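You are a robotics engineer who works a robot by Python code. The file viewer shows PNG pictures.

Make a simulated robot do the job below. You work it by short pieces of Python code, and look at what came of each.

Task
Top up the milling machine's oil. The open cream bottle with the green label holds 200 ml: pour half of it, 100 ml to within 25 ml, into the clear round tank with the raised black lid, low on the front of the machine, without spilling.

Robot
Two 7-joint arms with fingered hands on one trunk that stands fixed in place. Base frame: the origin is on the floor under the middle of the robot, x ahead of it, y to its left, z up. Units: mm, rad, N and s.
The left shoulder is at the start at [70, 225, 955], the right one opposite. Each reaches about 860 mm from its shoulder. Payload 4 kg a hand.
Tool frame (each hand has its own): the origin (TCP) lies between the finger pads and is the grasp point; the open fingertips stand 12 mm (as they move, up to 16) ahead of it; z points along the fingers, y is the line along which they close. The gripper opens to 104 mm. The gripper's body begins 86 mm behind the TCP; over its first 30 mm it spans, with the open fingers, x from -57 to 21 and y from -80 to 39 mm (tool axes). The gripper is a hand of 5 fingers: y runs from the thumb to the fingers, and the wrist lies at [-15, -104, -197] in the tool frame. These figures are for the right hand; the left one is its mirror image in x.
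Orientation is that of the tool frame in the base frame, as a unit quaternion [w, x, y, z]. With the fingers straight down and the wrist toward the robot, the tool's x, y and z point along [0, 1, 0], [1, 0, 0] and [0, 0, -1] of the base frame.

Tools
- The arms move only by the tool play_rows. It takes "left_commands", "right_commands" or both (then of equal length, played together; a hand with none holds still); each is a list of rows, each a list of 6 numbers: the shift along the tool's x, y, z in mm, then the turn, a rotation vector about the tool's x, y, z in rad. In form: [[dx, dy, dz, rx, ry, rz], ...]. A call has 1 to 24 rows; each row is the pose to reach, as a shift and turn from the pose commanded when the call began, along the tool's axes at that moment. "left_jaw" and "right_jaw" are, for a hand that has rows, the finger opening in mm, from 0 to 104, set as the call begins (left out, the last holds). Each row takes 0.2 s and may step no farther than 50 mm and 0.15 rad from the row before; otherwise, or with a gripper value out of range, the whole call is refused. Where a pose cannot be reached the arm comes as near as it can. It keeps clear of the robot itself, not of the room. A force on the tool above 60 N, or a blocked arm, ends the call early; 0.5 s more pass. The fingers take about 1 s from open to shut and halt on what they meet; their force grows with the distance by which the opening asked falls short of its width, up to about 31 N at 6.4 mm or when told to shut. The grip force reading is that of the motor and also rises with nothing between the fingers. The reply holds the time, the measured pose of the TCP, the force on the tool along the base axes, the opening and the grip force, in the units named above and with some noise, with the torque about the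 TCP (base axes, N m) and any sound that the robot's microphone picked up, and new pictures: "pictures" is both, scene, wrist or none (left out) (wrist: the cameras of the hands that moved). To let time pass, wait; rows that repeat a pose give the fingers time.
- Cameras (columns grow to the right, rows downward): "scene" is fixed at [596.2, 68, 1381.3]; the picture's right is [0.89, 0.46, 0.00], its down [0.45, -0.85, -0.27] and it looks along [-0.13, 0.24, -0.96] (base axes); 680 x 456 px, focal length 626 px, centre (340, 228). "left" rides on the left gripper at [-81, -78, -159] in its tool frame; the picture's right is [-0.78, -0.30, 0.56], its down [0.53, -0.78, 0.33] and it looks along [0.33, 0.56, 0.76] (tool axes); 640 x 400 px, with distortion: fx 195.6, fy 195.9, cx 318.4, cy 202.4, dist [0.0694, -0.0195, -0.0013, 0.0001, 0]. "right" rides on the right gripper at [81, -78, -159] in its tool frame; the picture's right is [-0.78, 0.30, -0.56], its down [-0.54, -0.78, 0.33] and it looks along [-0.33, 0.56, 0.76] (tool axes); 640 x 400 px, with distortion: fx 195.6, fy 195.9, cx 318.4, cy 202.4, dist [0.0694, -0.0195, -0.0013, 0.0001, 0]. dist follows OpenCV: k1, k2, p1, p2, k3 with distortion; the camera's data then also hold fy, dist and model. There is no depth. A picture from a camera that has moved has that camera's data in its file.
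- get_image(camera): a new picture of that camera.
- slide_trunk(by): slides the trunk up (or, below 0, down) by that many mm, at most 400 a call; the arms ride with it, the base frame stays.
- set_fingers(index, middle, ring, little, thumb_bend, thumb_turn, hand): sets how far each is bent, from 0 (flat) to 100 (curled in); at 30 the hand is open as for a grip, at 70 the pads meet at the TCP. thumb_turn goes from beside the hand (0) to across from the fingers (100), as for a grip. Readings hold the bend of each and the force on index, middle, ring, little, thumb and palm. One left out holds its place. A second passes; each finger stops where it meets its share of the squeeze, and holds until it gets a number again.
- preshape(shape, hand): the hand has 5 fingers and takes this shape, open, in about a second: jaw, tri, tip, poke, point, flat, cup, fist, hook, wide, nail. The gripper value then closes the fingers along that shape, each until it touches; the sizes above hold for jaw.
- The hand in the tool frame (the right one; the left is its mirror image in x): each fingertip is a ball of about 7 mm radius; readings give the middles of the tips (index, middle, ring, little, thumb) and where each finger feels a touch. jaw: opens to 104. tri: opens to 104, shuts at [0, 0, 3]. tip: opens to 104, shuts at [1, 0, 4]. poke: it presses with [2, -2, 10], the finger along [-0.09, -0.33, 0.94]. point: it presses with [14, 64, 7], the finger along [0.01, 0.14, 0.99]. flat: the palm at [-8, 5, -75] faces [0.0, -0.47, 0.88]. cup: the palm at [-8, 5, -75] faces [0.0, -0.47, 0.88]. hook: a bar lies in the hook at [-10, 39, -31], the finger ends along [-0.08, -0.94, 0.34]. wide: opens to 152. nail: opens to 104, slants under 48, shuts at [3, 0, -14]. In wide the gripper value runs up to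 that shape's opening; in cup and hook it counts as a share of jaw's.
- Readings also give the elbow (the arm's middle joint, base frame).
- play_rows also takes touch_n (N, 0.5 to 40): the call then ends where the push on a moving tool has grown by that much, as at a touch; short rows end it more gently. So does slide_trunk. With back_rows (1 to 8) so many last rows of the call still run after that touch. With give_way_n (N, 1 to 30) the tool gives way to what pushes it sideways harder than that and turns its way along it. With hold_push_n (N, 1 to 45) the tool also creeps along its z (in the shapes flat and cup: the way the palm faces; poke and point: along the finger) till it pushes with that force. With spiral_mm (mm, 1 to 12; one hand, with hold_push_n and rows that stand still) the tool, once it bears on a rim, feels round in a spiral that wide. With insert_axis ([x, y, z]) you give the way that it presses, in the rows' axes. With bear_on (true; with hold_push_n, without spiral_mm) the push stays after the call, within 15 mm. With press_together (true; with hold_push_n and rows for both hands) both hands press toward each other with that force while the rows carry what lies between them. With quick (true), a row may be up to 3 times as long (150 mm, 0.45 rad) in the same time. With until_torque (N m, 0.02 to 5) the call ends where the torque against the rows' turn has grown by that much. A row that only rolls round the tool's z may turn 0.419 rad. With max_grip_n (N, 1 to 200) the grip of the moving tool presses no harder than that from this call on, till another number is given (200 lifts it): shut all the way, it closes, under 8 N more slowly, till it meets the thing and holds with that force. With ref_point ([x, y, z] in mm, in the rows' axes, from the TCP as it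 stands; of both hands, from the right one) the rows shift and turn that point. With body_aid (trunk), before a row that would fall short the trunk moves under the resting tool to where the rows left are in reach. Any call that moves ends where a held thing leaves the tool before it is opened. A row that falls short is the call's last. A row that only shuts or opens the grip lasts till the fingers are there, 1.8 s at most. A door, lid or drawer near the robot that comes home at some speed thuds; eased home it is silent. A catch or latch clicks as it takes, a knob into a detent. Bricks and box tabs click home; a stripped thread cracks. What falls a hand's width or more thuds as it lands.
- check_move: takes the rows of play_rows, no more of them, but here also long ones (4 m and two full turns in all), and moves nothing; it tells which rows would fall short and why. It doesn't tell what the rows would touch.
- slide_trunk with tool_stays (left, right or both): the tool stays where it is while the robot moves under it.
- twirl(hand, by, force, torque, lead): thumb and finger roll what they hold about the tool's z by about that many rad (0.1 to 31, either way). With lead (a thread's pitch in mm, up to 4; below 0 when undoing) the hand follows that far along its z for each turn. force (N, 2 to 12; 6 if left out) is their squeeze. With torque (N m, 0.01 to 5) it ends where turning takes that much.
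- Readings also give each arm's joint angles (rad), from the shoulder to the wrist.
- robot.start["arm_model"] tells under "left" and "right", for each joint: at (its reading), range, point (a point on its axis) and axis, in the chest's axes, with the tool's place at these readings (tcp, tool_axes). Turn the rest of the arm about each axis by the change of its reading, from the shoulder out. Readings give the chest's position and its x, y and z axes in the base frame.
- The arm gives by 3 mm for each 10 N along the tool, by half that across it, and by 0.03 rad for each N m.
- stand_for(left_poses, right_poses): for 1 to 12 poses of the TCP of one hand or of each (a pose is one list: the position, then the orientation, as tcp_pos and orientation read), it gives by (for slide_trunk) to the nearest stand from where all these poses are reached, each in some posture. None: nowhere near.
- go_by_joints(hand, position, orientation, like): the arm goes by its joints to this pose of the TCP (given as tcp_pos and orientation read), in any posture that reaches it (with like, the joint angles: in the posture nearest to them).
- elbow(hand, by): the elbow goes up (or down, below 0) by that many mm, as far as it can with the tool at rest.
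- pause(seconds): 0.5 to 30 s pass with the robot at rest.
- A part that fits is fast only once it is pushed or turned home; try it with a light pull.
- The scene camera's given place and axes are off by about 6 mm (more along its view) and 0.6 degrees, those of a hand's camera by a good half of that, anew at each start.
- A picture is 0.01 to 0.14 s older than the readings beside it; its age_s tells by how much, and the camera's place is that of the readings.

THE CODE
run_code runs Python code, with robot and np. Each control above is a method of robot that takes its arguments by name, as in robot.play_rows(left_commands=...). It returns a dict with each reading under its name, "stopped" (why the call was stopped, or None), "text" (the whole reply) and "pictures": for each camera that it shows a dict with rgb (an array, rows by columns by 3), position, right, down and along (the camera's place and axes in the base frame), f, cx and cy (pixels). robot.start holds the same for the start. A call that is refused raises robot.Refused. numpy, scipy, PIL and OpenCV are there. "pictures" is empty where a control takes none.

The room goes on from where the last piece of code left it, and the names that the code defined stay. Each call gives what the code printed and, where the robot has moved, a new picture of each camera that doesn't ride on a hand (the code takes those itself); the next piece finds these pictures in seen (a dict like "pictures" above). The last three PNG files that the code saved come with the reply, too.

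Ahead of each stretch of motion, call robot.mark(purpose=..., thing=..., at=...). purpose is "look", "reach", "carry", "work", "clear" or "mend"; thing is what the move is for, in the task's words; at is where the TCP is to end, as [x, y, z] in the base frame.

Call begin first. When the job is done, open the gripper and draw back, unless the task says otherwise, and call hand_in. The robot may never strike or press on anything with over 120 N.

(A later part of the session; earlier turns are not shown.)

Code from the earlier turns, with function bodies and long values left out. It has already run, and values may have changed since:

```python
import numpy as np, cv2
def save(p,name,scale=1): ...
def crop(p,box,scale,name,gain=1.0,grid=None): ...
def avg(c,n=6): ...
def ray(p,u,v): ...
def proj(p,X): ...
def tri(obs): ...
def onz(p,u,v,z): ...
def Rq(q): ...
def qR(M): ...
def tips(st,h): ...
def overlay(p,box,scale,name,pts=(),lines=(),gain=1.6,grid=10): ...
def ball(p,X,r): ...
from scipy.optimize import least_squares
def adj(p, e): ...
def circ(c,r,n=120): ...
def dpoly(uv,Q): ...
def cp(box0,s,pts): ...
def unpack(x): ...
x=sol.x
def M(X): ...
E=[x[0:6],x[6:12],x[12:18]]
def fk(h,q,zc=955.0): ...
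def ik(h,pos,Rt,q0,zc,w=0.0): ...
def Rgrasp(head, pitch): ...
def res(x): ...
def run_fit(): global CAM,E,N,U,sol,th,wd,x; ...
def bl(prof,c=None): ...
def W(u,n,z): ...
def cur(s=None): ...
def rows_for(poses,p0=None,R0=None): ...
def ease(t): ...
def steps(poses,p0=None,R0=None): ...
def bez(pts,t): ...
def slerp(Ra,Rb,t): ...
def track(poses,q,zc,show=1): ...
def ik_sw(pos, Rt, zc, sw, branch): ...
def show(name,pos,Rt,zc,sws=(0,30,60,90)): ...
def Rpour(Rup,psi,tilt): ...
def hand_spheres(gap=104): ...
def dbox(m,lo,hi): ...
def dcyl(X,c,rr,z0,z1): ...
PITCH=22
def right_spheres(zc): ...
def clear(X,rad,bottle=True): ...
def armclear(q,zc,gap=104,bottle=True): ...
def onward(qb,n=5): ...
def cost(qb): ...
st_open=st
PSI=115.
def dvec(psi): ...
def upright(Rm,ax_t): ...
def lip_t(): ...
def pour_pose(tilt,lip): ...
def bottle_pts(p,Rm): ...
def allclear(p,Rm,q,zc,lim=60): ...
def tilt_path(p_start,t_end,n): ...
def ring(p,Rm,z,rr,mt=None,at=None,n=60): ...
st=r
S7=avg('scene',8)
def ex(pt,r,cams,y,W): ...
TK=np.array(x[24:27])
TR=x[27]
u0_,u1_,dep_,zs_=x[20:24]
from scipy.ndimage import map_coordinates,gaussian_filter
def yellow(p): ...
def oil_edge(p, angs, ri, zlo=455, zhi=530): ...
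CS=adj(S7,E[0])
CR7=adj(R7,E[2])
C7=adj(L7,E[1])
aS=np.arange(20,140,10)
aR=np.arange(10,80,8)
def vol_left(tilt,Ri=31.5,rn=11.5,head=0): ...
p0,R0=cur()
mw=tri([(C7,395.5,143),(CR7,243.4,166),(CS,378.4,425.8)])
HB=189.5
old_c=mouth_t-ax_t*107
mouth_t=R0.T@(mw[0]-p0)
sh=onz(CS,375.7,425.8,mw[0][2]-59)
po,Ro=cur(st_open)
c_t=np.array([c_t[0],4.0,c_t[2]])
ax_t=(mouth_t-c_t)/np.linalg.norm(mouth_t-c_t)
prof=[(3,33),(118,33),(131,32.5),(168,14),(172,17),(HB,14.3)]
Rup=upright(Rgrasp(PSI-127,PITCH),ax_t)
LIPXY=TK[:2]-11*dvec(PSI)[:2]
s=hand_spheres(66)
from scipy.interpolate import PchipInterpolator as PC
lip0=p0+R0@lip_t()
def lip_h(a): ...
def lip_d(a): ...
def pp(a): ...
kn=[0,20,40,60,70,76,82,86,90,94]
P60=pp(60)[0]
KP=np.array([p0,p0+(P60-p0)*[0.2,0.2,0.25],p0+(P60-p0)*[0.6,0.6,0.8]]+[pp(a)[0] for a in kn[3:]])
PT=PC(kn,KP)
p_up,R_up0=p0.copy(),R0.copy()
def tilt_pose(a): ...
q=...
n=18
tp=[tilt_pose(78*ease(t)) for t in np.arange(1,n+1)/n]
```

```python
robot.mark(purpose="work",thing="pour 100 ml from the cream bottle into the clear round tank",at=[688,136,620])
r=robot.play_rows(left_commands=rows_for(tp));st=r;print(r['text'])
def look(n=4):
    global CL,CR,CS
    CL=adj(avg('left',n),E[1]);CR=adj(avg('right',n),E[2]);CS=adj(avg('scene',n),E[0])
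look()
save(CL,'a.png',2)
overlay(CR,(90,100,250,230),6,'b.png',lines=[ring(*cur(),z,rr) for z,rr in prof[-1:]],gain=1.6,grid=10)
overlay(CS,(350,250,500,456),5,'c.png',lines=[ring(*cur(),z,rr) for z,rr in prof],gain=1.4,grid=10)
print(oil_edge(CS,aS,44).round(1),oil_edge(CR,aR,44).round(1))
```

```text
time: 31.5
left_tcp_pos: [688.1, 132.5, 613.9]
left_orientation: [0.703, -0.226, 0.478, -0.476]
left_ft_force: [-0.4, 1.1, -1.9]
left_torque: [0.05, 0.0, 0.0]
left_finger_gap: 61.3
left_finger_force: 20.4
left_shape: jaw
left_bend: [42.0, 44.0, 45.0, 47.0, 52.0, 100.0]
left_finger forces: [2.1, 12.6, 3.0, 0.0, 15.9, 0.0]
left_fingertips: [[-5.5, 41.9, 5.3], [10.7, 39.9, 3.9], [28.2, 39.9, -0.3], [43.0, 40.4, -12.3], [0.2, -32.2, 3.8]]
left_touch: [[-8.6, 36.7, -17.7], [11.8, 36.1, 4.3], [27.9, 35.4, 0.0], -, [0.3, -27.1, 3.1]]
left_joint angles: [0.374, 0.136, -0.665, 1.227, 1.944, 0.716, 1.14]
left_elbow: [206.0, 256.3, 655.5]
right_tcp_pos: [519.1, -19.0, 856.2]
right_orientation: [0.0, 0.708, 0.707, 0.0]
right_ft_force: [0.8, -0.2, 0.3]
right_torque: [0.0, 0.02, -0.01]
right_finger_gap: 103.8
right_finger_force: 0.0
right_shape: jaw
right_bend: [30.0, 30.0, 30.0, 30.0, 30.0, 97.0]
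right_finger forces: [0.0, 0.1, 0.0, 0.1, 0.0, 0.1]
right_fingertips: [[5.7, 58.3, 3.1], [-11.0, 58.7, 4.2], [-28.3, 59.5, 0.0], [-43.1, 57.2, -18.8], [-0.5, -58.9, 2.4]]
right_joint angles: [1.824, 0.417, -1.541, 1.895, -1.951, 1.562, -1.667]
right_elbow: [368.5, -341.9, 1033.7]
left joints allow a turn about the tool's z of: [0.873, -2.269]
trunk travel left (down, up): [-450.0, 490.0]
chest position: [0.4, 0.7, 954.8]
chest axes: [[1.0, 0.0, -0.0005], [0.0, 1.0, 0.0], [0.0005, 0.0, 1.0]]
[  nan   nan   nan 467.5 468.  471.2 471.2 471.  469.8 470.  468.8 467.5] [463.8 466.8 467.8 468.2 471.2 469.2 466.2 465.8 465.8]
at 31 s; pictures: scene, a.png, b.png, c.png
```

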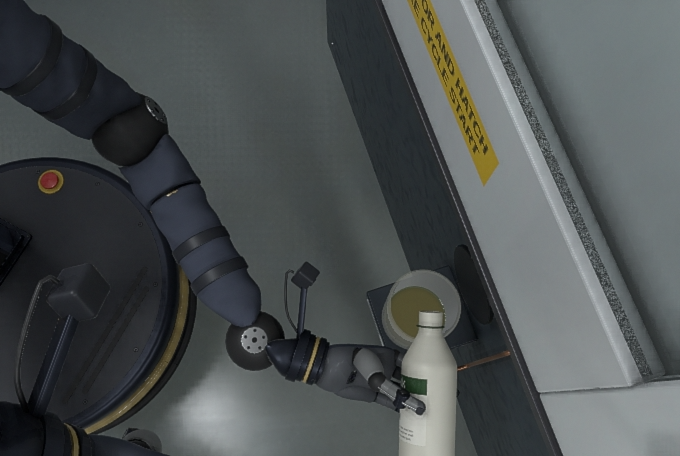

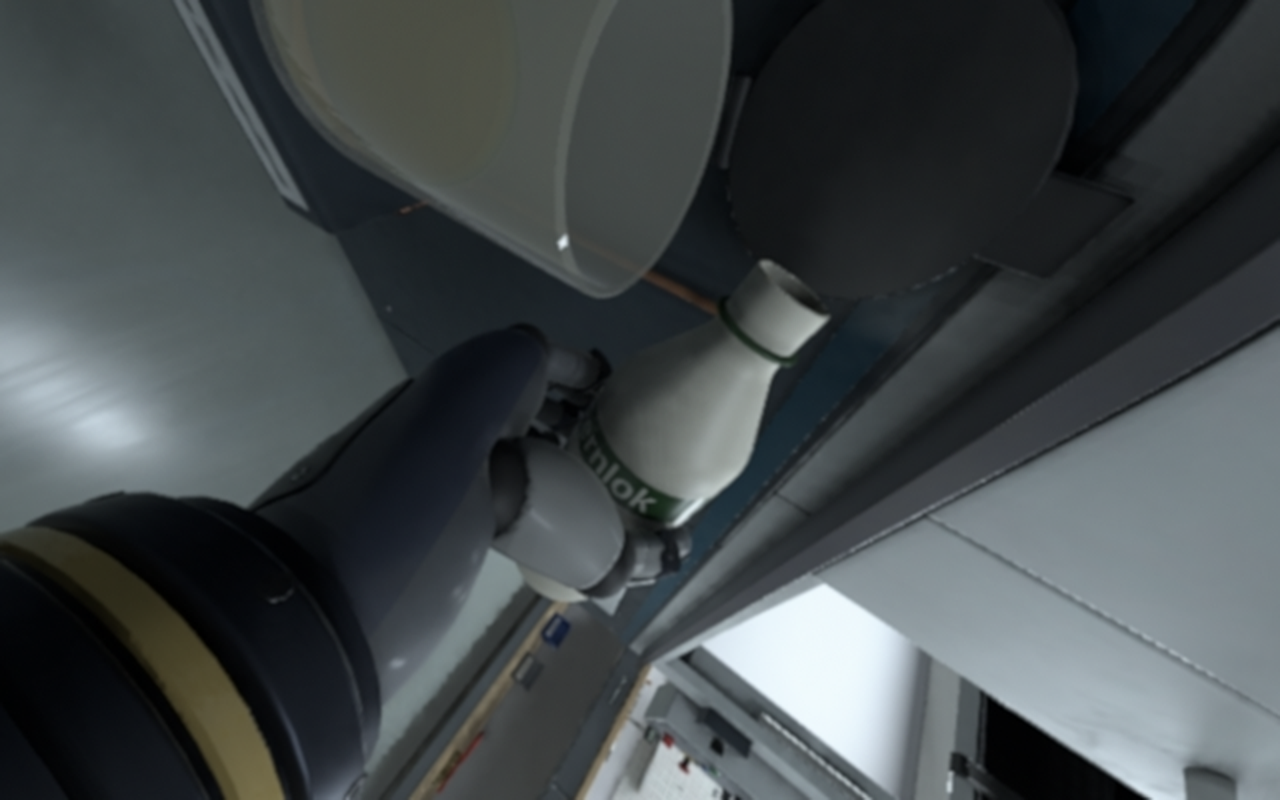

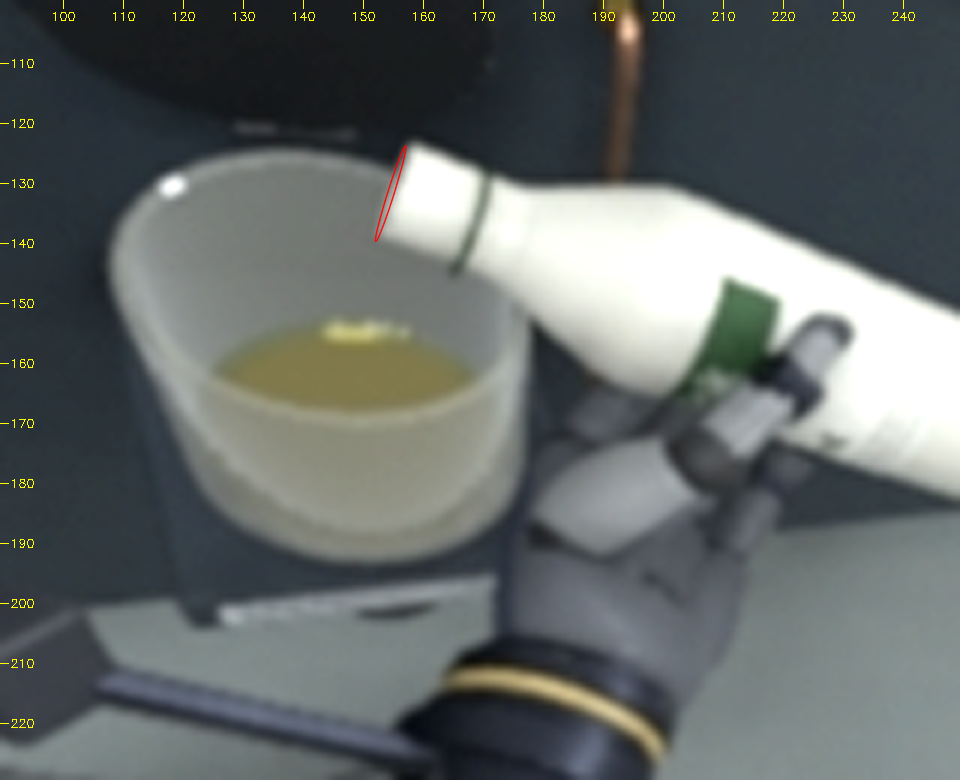

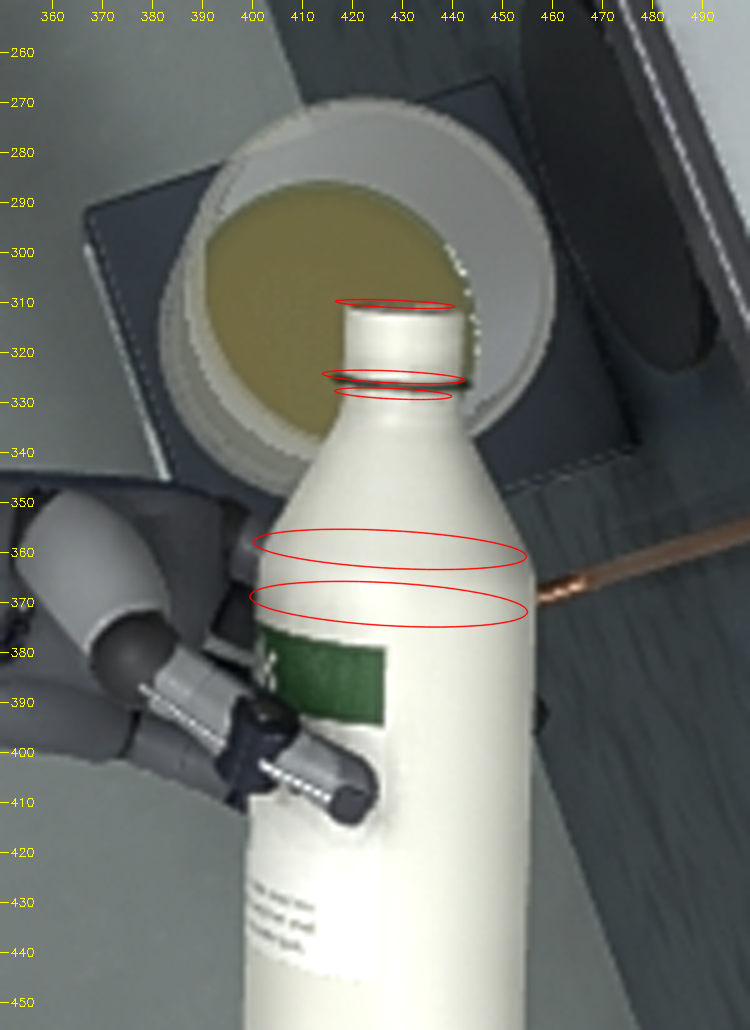

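```python
cur_a=78.
def tilt_to(a,n):
    global cur_a,st
    ps=[pp(cur_a+(a-cur_a)*t) for t in np.arange(1,n+1)/n]
    st=robot.play_rows(left_commands=rows_for(ps,*pp(cur_a)));cur_a=a
    if st['stopped']: print('STOPPED',st['stopped'])
def meas_tilt(): return np.degrees(np.arccos((cur()[1]@ax_t)[2]))
aS2=np.arange(60,135,5);aR2=np.arange(10,80,5)
def lev(): return np.nanmean(oil_edge(CS,aS2,44.3)),np.nanmean(oil_edge(CR,aR2,44.3))
lev0=np.mean([lev(),(np.nanmean(oil_edge(adj(S7,E[0]),aS2,44.3)),np.nanmean(oil_edge(CR7,aR2,44.3)))],0);print(lev(),lev0,meas_tilt())
CL0=CL
def report():
    l=np.array(lev());print('t',st['time'],'cmd',cur_a,'tilt',round(meas_tilt(),2),'level',l.round(1),'ml',((l-lev0)*np.pi*44.3**2/1000).round(0),'gap',st['left_finger_gap'],st.get('left_mean force'))
def pics():
    crop(CL,(110,0,440,220),3,'a.png',2.0,20);crop(CR,(90,100,250,230),5,'b.png',1.6,10);crop(CS,(360,255,490,400),5,'c.png',1.4,10)
tilt_to(83,4);look(2);report();pics()
```

```text
(np.float64(468.46666666666664), np.float64(466.6607142857143)) [468.1  466.67] 77.68935875597526
t 32.5 cmd 83 tilt 82.59 level [468.3 466.5] ml [ 1. -1.] gap 60.1 None
at 33 s; pictures: scene, a.png, b.png, c.png
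```

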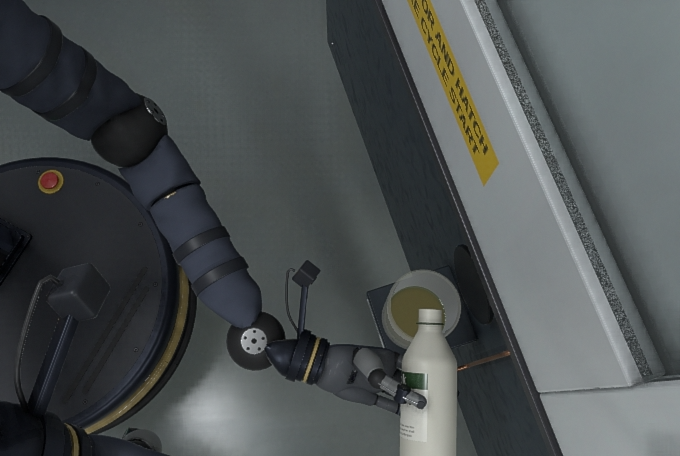

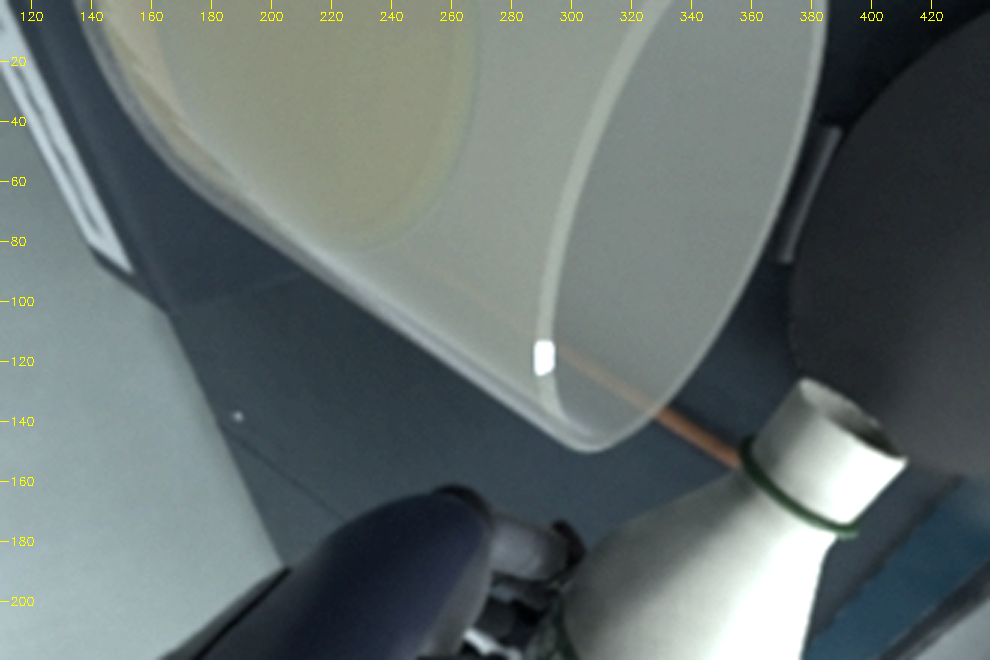

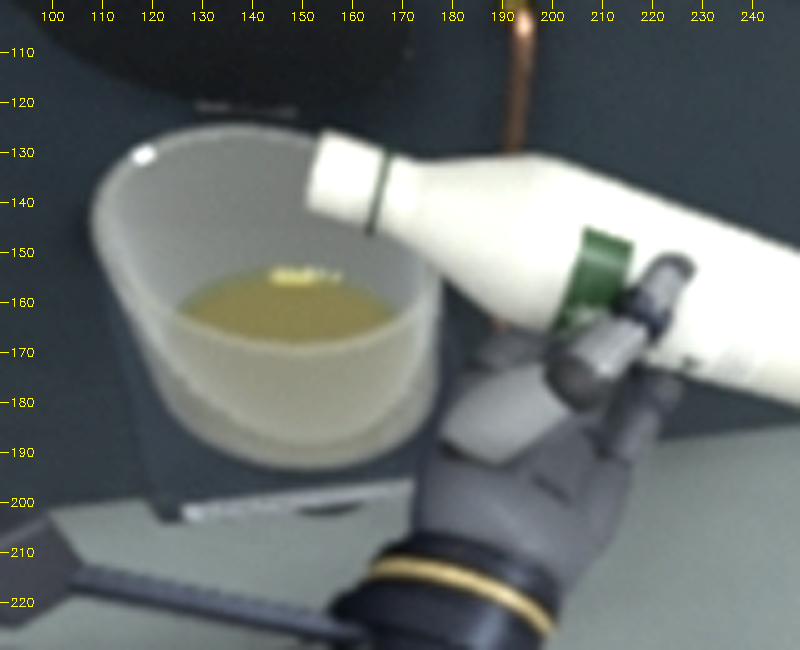

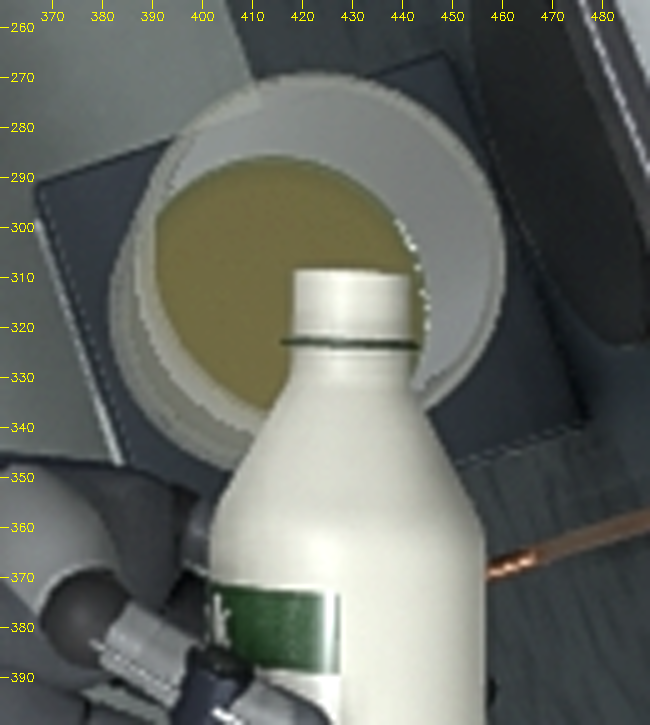

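```python
tilt_to(87,4);look(1);report();pics()
```

```text
t 34.4 cmd 87 tilt 86.93 level [471.8 469.5] ml [23. 17.] gap 59.9 None
at 36 s; pictures: scene, a.png, b.png, c.png
```

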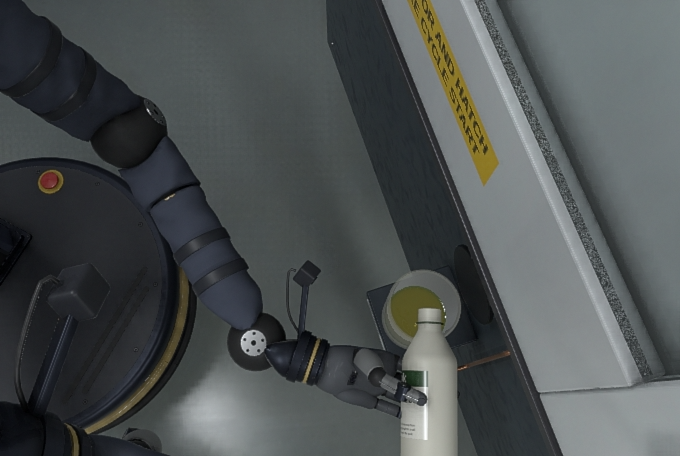

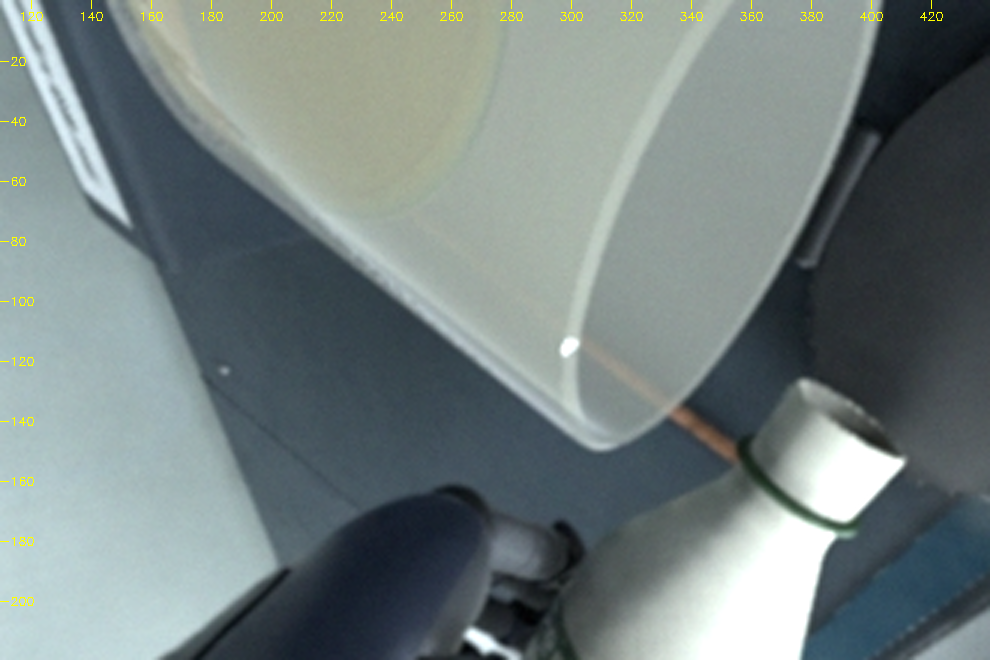

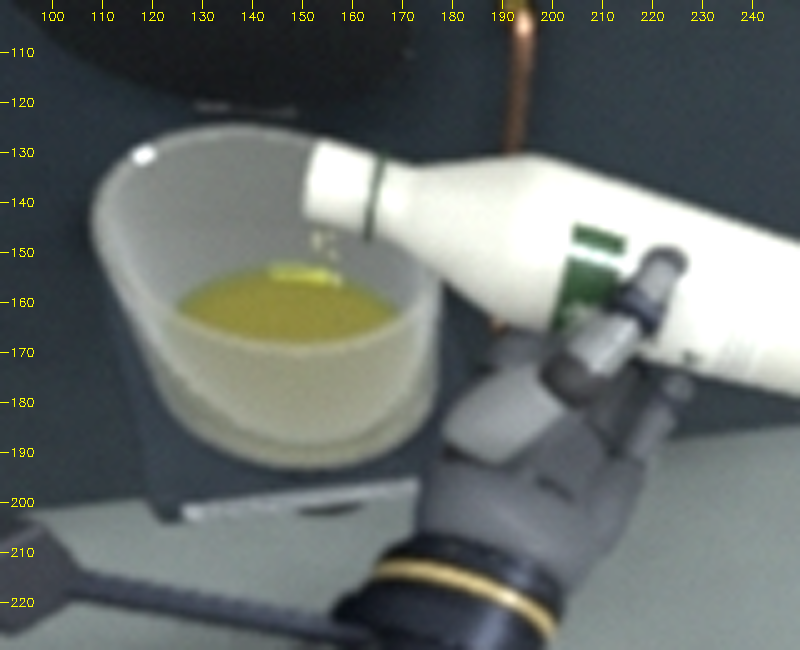

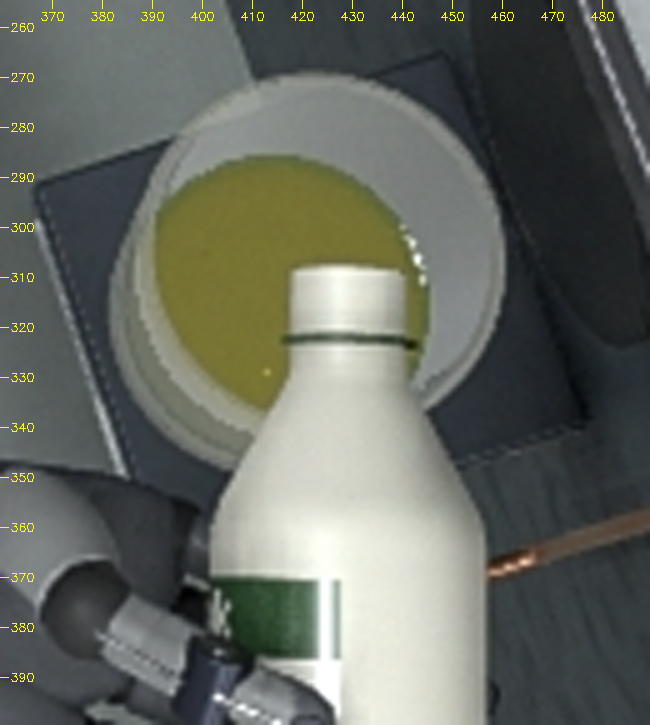

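```python
look(3);report();pics()
print(oil_edge(CS,aS2,44.3).round(1),oil_edge(CR,aR2,44.3).round(1))
```

```text
t 34.4 cmd 87 tilt 86.93 level [473.4 470.9] ml [32. 26.] gap 59.9 None
[469.8 474.  474.  474.5 475.  474.  474.  474.2 474.2 473.8 474.2 473.  472.5 472.  471. ] [466.8 467.2 469.5 472.2 475.8 474.8 473.8 472.8 471.5 469.8 469.5 469.5 469.5 469.8]
at 42 s; pictures: a.png, b.png, c.png
```

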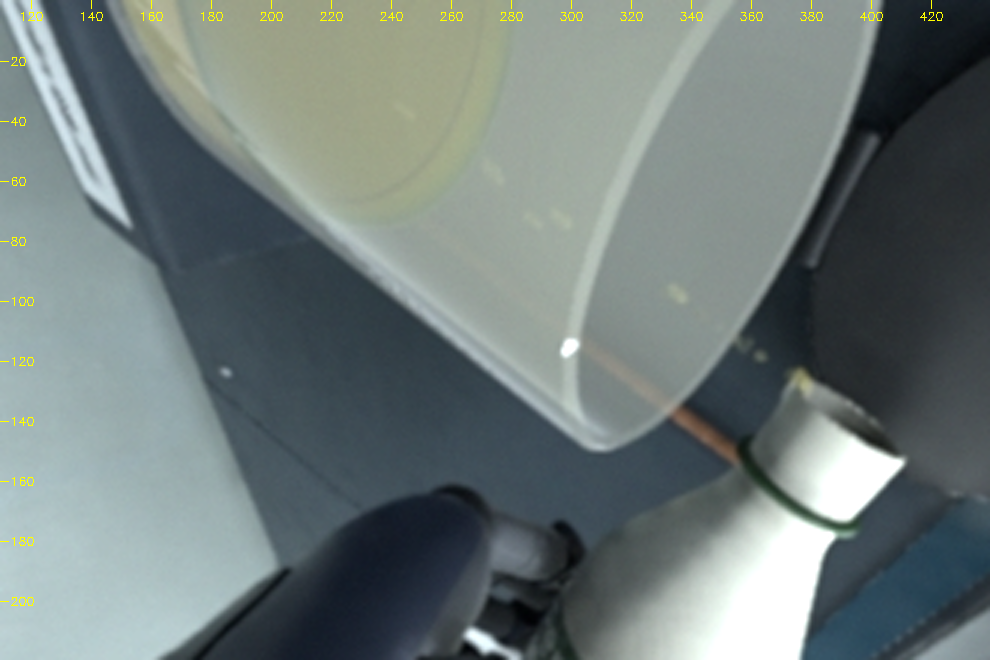

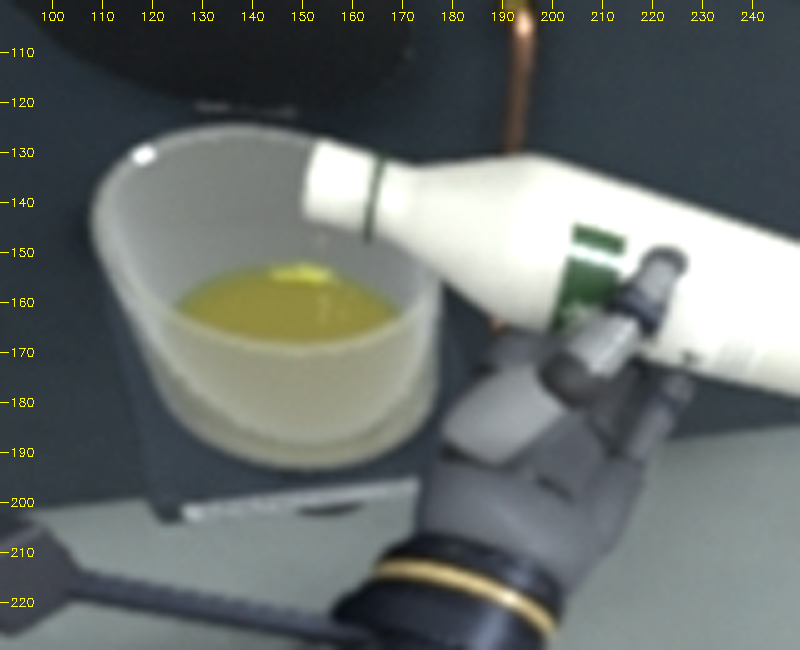

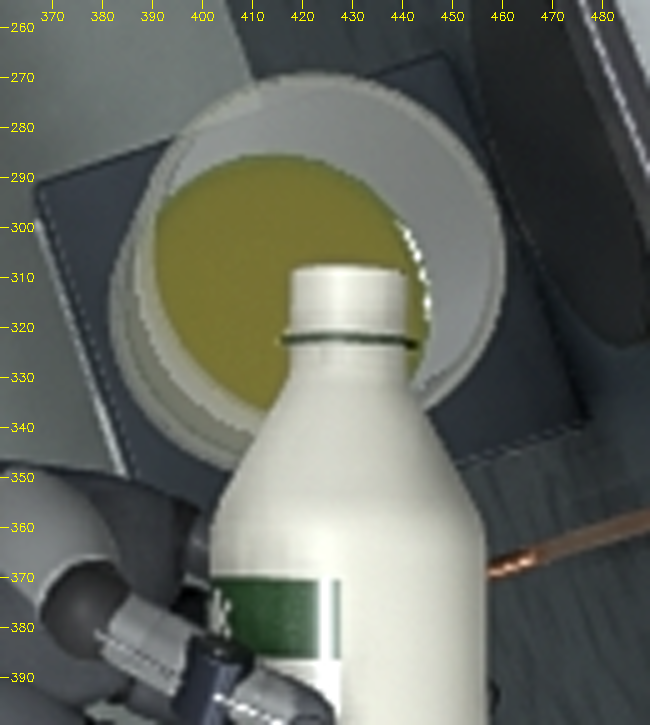

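```python
import time
AREA=np.pi*44.3**2/1000
def quick():
    global CS,CR
    CS=adj(robot.get_image(camera='scene')['pictures']['scene'],E[0]);CR=adj(robot.get_image(camera='right')['pictures']['right'],E[2])
    return (np.array(lev())-lev0)*AREA
tilt_to(90,5)
hist=[]
for i in range(7):
    v=quick();hist.append(v);print(i,v.round(0))
    if v.mean()>92:
        tilt_to(83,3);print('tilted back');break
    if i>=2 and v.mean()-hist[-3].mean()<4: break
look(1);report();pics()
```

```text
0 [41. 46.]
1 [50. 48.]
2 [59. 58.]
3 [62. 63.]
4 [67. 67.]
5 [70. 67.]
6 [72. 71.]
t 47.0 cmd 90 tilt 90.02 level [481.4 478.6] ml [82. 73.] gap 59.9 None
at 54 s; pictures: scene, a.png, b.png, c.png
```

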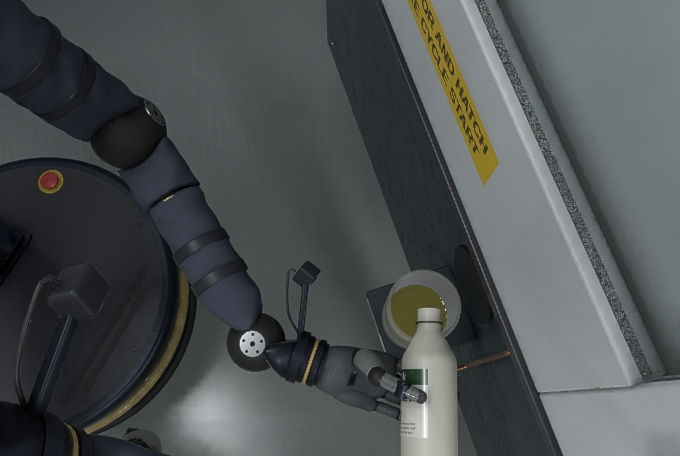

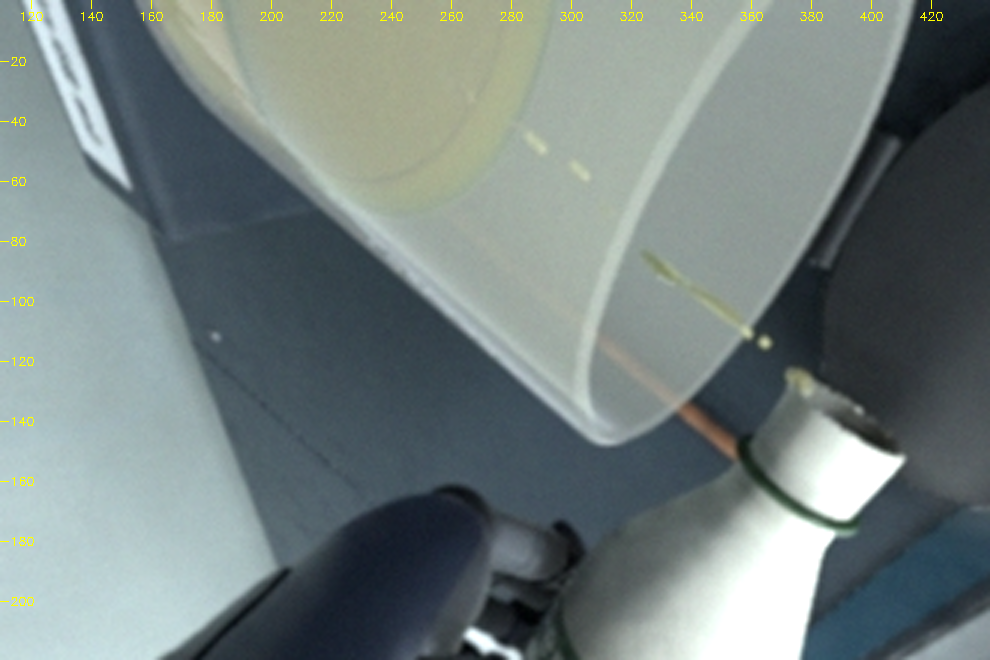

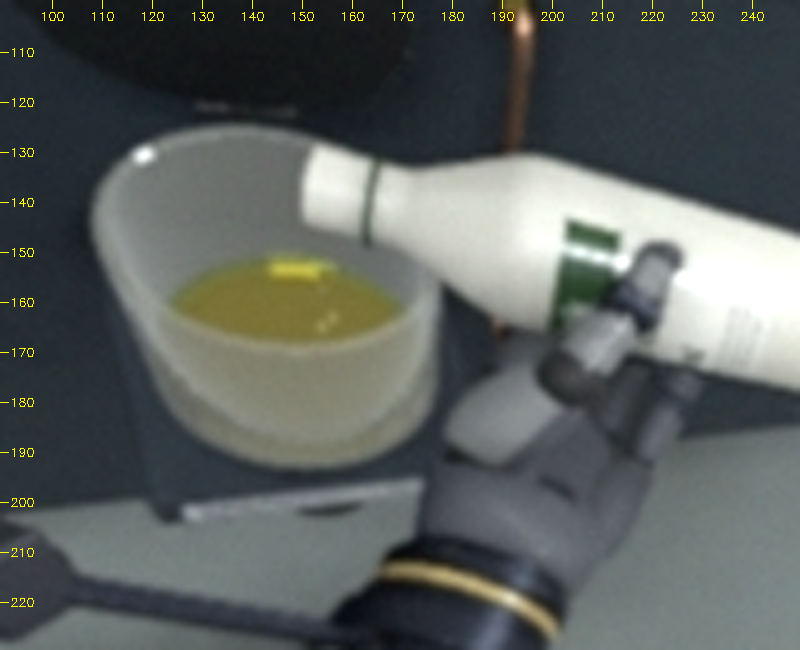

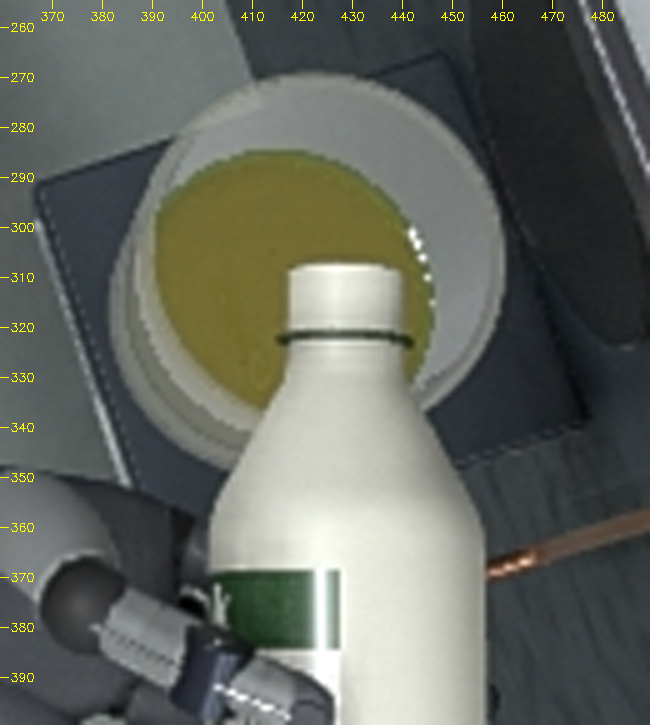

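```python
look(1);report()
def left_edge(p,angs,ri=44.3):
    a_=p['rgb'].astype(float);Y=gaussian_filter(((a_[...,0]+a_[...,1])/2-a_[...,2])/(a_.sum(2)/3+5),0.7)
    zz=np.arange(450,515,0.25);V=[]
    for a in np.radians(angs):
        X=np.c_[np.full(len(zz),TK[0]+ri*np.cos(a)),np.full(len(zz),TK[1]+ri*np.sin(a)),zz]
        uv=proj(p,X);V.append(map_coordinates(Y,[uv[:,1],uv[:,0]],order=1,cval=np.nan))
    v=np.nanmean(V,0);lo=np.nanmedian(v[-40:]);hi=np.nanmedian(v[:50]);k=np.where(v>(hi+lo)/2)[0]
    return zz[k[-1]]
for angs in (np.arange(-10,10,2),np.arange(10,30,2),np.arange(-30,-10,2)):
    a,b=left_edge(CL0,angs),left_edge(CL,angs);print(angs[0],a,b,(b-a)*AREA)
overlay(CL0,(110,0,440,170),3,'a.png',lines=[circ(TK,TR),circ((TK[0],TK[1],467.5),44.3)],gain=2.0,grid=20)
overlay(CL,(110,0,440,170),3,'b.png',lines=[circ(TK,TR),circ((TK[0],TK[1],467.5),44.3),circ((TK[0],TK[1],483.7),44.3)],gain=2.0,grid=20)
```

```text
t 47.0 cmd 90 tilt 90.02 level [482.1 479.9] ml [86. 82.] gap 59.9 None
-10 468.75 478.5 60.11210562574847
10 469.25 478.5 57.02943354237675
-30 466.5 478.0 70.90145791754948
at 58 s; pictures: a.png, b.png
```

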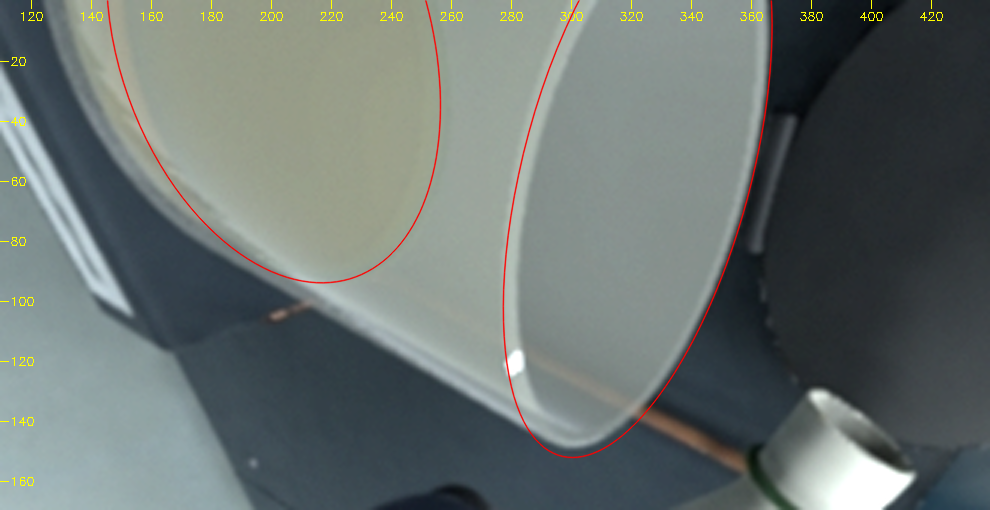

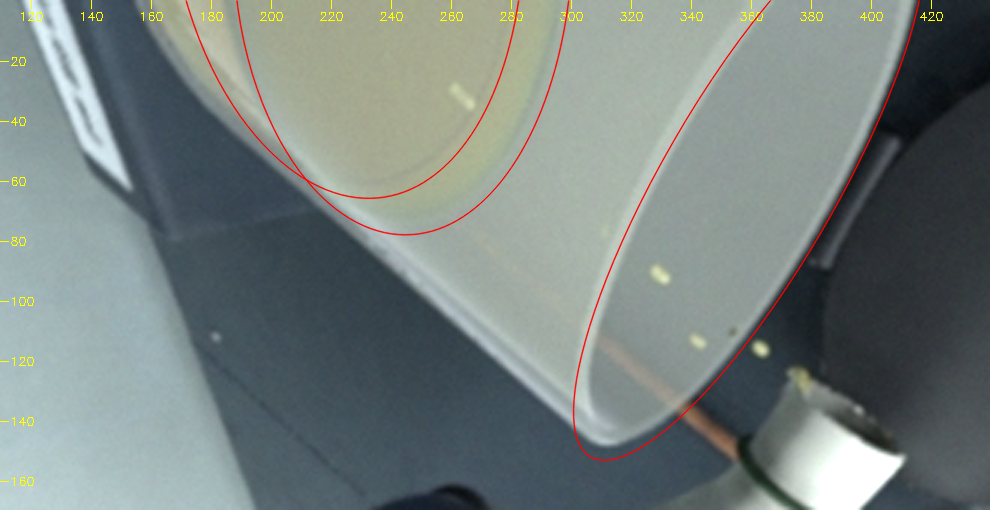

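```python
CL90=CL
def enh(p,box,scale,name,lo,hi,grid=10):
    q=dict(p);q['rgb']=np.clip((p['rgb'].astype(float)-lo)*255/(hi-lo),0,255).astype(np.uint8);crop(q,box,scale,name,1.0,grid)
enh(CL0,(120,0,380,160),5,'a.png',20,110)
enh(CL90,(150,0,420,160),5,'b.png',20,115)
```

```text
at 58 s; pictures: a.png, b.png
```

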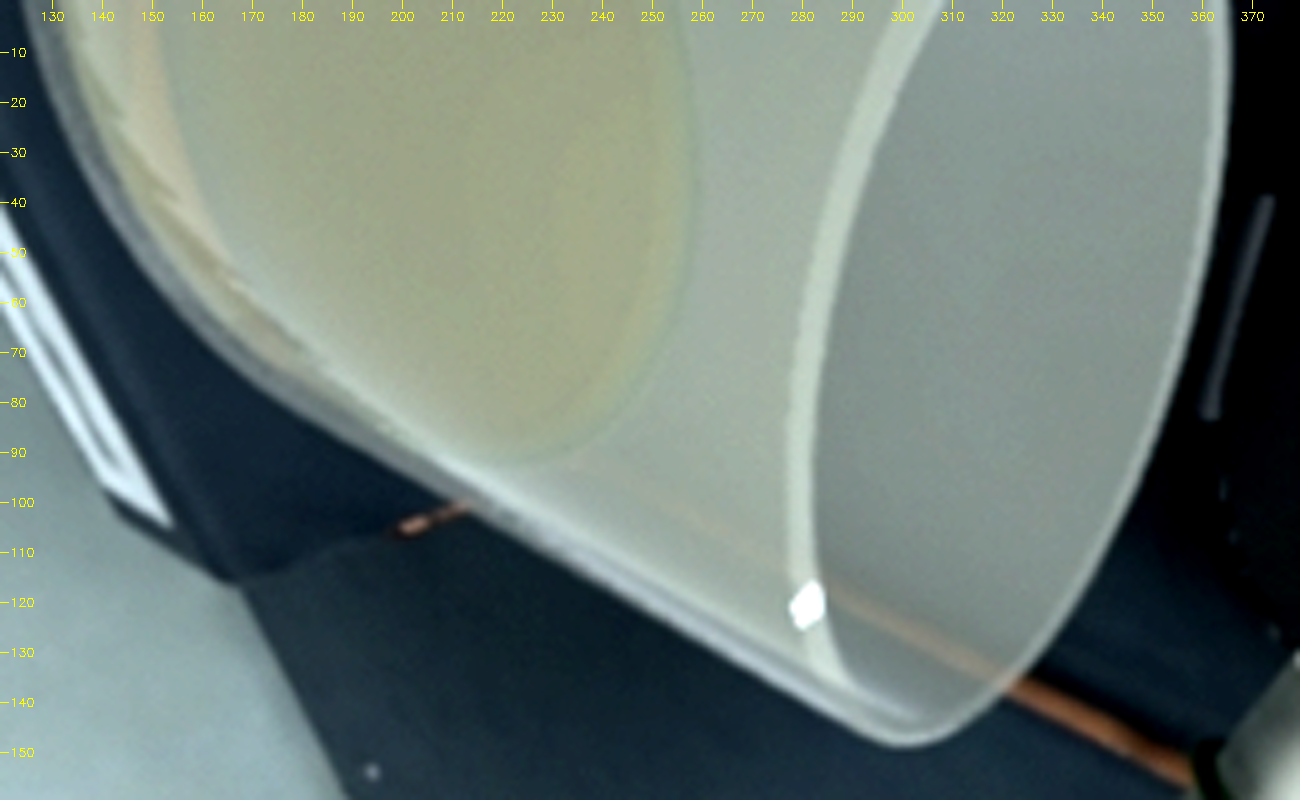

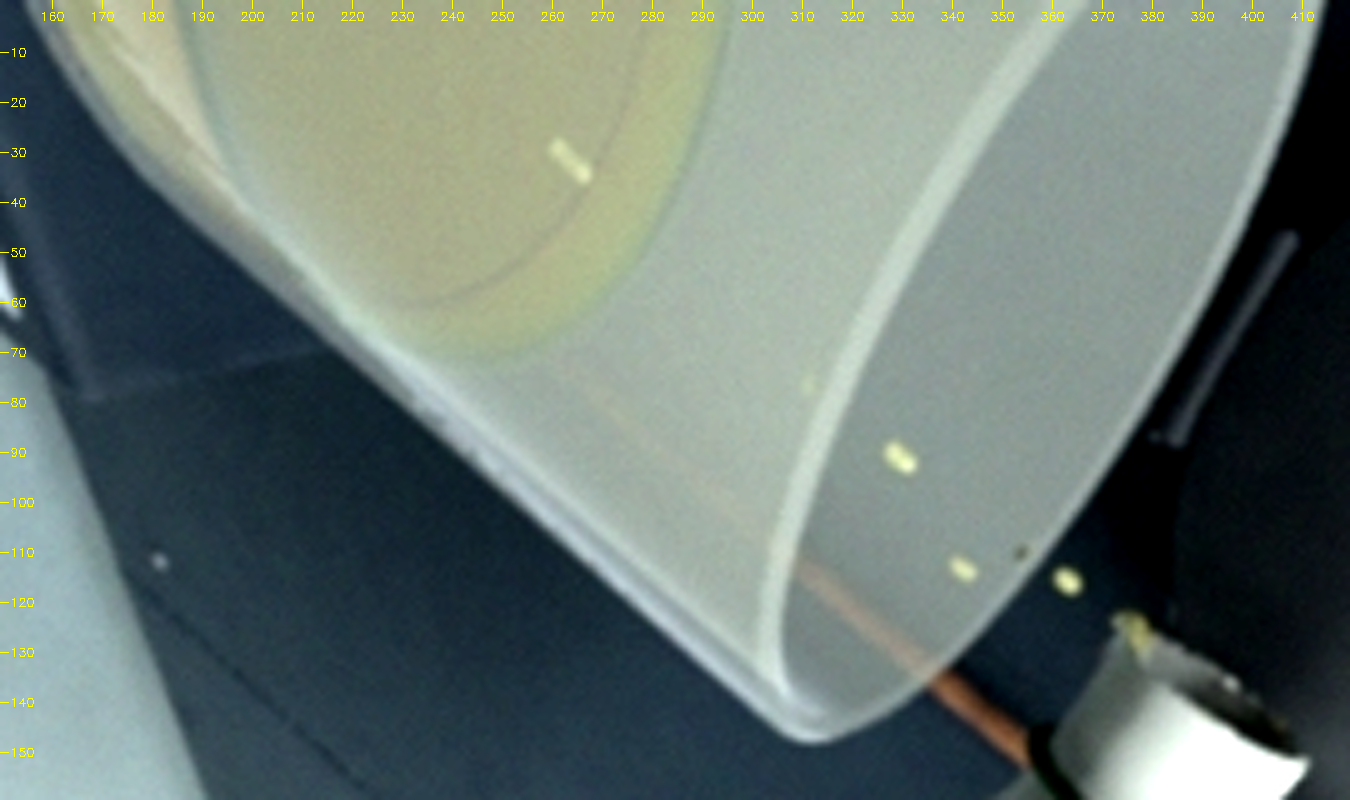

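```python
A_={k:cp((120,0),5,v) for k,v in dict(
 ro=[(1231,50),(1226,200),(1195,320),(1150,470),(1090,590),(1020,683),(950,735),(905,748),(915,5),(862,100),(820,220),(793,350),(786,470),(790,570),(808,660)],
 ri=[(945,5),(893,100),(848,220),(820,350),(812,470),(815,560),(838,665)],
 sil=[(300,420),(450,503),(600,583),(750,665),(860,730)],base=[(22,5),(50,110),(100,215),(170,318),(240,380)],
 oil=[(685,20),(698,150),(693,260),(665,350),(610,420),(550,455),(500,463)]).items()}
B_={k:cp((150,0),5,v) for k,v in dict(
 ro=[(1327,5),(1300,100),(1255,210),(1195,335),(1120,455),(1040,565),(940,675),(870,727),(815,744),(1060,5),(985,100),(905,215),(835,340),(785,470),(760,590),(755,660)],
 ri=[(1090,5),(1010,105),(930,220),(862,345),(810,475),(785,590),(783,660)],
 sil=[(200,235),(350,362),(500,487),(650,615),(775,727)],base=[(25,5),(65,80),(130,170)],
 oil=[(735,5),(722,100),(690,190),(640,270),(570,335),(490,360),(185,10),(200,90),(230,165),(270,220)],dark=[(645,20),(622,120),(585,200),(520,270),(440,305)]).items()}
def silline(c,T,rr,z0,z1):
    d=T[:2]-c['position'][:2];D=np.linalg.norm(d);b=np.arctan2(d[1],d[0])+np.pi+np.arccos(rr/D)
    return np.array([[T[0]+rr*np.cos(b),T[1]+rr*np.sin(b),z] for z in np.linspace(z0,z1,20)])
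# sub-pixel outer rim in the scene picture
def sub_edges(p,curve,sign,w=3):
    G=p['rgb'].astype(float).mean(2);uv=proj(p,curve);t=np.gradient(uv,axis=0);nn=np.c_[t[:,1],-t[:,0]];nn/=np.linalg.norm(nn,axis=1)[:,None]
    c=uv.mean(0);nn*=np.sign(((uv-proj(p,TK)[0])*nn).sum(1))[:,None];s=np.arange(-w,w+.01,0.1);out=[]
    for a,b in zip(uv,nn):
        P_=a+s[:,None]*b;v=map_coordinates(G,[P_[:,1],P_[:,0]],order=3);gr=sign*np.gradient(v);out.append(a+b*s[gr.argmax()])
    return np.array(out)
CS7=adj(S7,E[0])
def arc(c,rr,a0,a1,n): t=np.radians(np.linspace(a0,a1,n));return np.c_[c[0]+rr*np.cos(t),c[1]+rr*np.sin(t),np.full(n,c[2])]
eS=sub_edges(CS7,arc(TK,TR,-45,120,24),-1)
eSi=sub_edges(CS7,arc(TK,44.5,200,300,14),1)
def fit2(extra_=None):
    def f(y):
        T=y[:3];ro,ri,zb_,l0,l1,ld=y[3:9];e=y[9:15];r=list(e[:3]/np.radians(0.35))+list(e[3:]/3)
        r+=list((T-TK)/3)
        for j,(c,O,l) in enumerate([(CL0,A_,l0),(CL90,B_,l1)]):
            ej=y[15+6*j:21+6*j];r+=list(ej[:3]/np.radians(0.15))+list(ej[3:]/0.7)
            c=adj(c,e+ej)
            r+=list(dpoly(O['ro'],proj(c,circ(T,ro,240)))/0.6)+list(dpoly(O['ri'],proj(c,circ(T,ri,240)))/0.6)
            r+=list(dpoly(O['sil'],proj(c,silline(c,T,ro,430,590)))/0.6)+list(dpoly(O['base'],proj(c,circ((T[0],T[1],zb_),ro,240)))/0.6)
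            r+=list(dpoly(O['oil'],proj(c,circ((T[0],T[1],l),ri,240)))/1.0)
            if 'dark' in O: r+=list(dpoly(O['dark'],proj(c,circ((T[0],T[1],ld),ri,240)))/1.0)
        es=y[27:29];r+=list(es/2)
        r+=list(dpoly(eS+es,proj(CS7,circ(T,ro,240)))/0.4)+list(dpoly(eSi+es,proj(CS7,circ(T,ri,240)))/0.5)
        return np.array(r)
    y0=np.r_[TK,48,44.3,450,467,480,464,np.zeros(20)]
    s=least_squares(f,y0,x_scale=np.r_[[1]*9,([.003]*3+[1]*3)*3,1,1],loss='soft_l1');return s
s2=fit2();y=s2.x;print(s2.cost,len(s2.fun));print(y[:9],np.degrees(y[9:12]),y[12:15],y[27:]);print(s2.fun.round(1))
print('rise',y[7]-y[6],'ml',(y[7]-y[6])*np.pi*y[4]**2/1000)
```

```text
50.24757546972941 146
[637.44 240.43 568.75  48.14  44.27 448.1  467.71 479.3  463.09] [ 0.23 -0.54 -0.29] [0.69 0.81 1.02] [-0.6   0.27]
[ 0.7 -1.5 -0.8  0.2  0.3  0.3  0.   0.2 -0.7  0.3 -0.1  0.1 -0.1 -0.3 -0.2 -0.6  2.  -0.1  1.2  0.6 -0.2 -1.  -0.3 -4.5 -0.8  0.6  1.  -0.1 -0.1
  0.6 -1.   0.4  1.3  0.9 -0.4 -0.5  0.7  1.8  0.8 -1.  -2.1 -1.3 -1.3  0.1  0.8  2.6  1.7  1.2  0.2  0.6  0.3 -1.  -1.3 -1.4 -0.  -0.3 -0.4  0.1
  0.3  0.3  0.4  0.7  0.4  1.   0.1 -0.3 -0.3 -0.4 -1.  -3.8 -2.   1.   3.1  2.6  0.4 -0.1 -0.9 -0.7  1.   1.7  1.2 -0.6 -1.4  2.3  1.  -0.9 -1.9
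 -1.2 -0.8  0.3  2.1 -0.3  1.1  1.2  0.5 -0.1 -1.2  0.2  1.2  1.  -1.  -1.1 -0.   0.5  0.2  0.1 -0.3  0.1  3.7  0.7 -0.  -0.3  0.  -0.2 -0.2 -0.1
 -0.5 -0.2 -0.3 -0.1  0.5 -0.  -0.  -0.  -0.2  0.1 -0.3  0.   0.7  0.6 -0.8  0.7 -0.5 -0.6  0.2  0.3 -0.1  0.1 -0.1 -0.1 -0.4 -0.1 -0.8  0.9 -1.1
  1. ]
rise 11.589012545735045 ml 71.33931693365737
at 58 s; pictures: none, as the robot has not moved
```

```python
tilt_to(91.5,3)
hist=[]
for i in range(12):
    v=quick();hist.append(v);print(i,v.round(0))
    if i>=1 and (v.mean()+hist[-2].mean())/2>=102: break
tilt_to(80,5)
look(4);report();pics()
```

```text
0 [91. 88.]
1 [96. 95.]
2 [ 98. 101.]
3 [101. 103.]
4 [104. 102.]
t 67.5 cmd 80 tilt 79.68 level [485.8 483.4] ml [109. 103.] gap 59.9 None
at 68 s; pictures: scene, a.png, b.png, c.png
```

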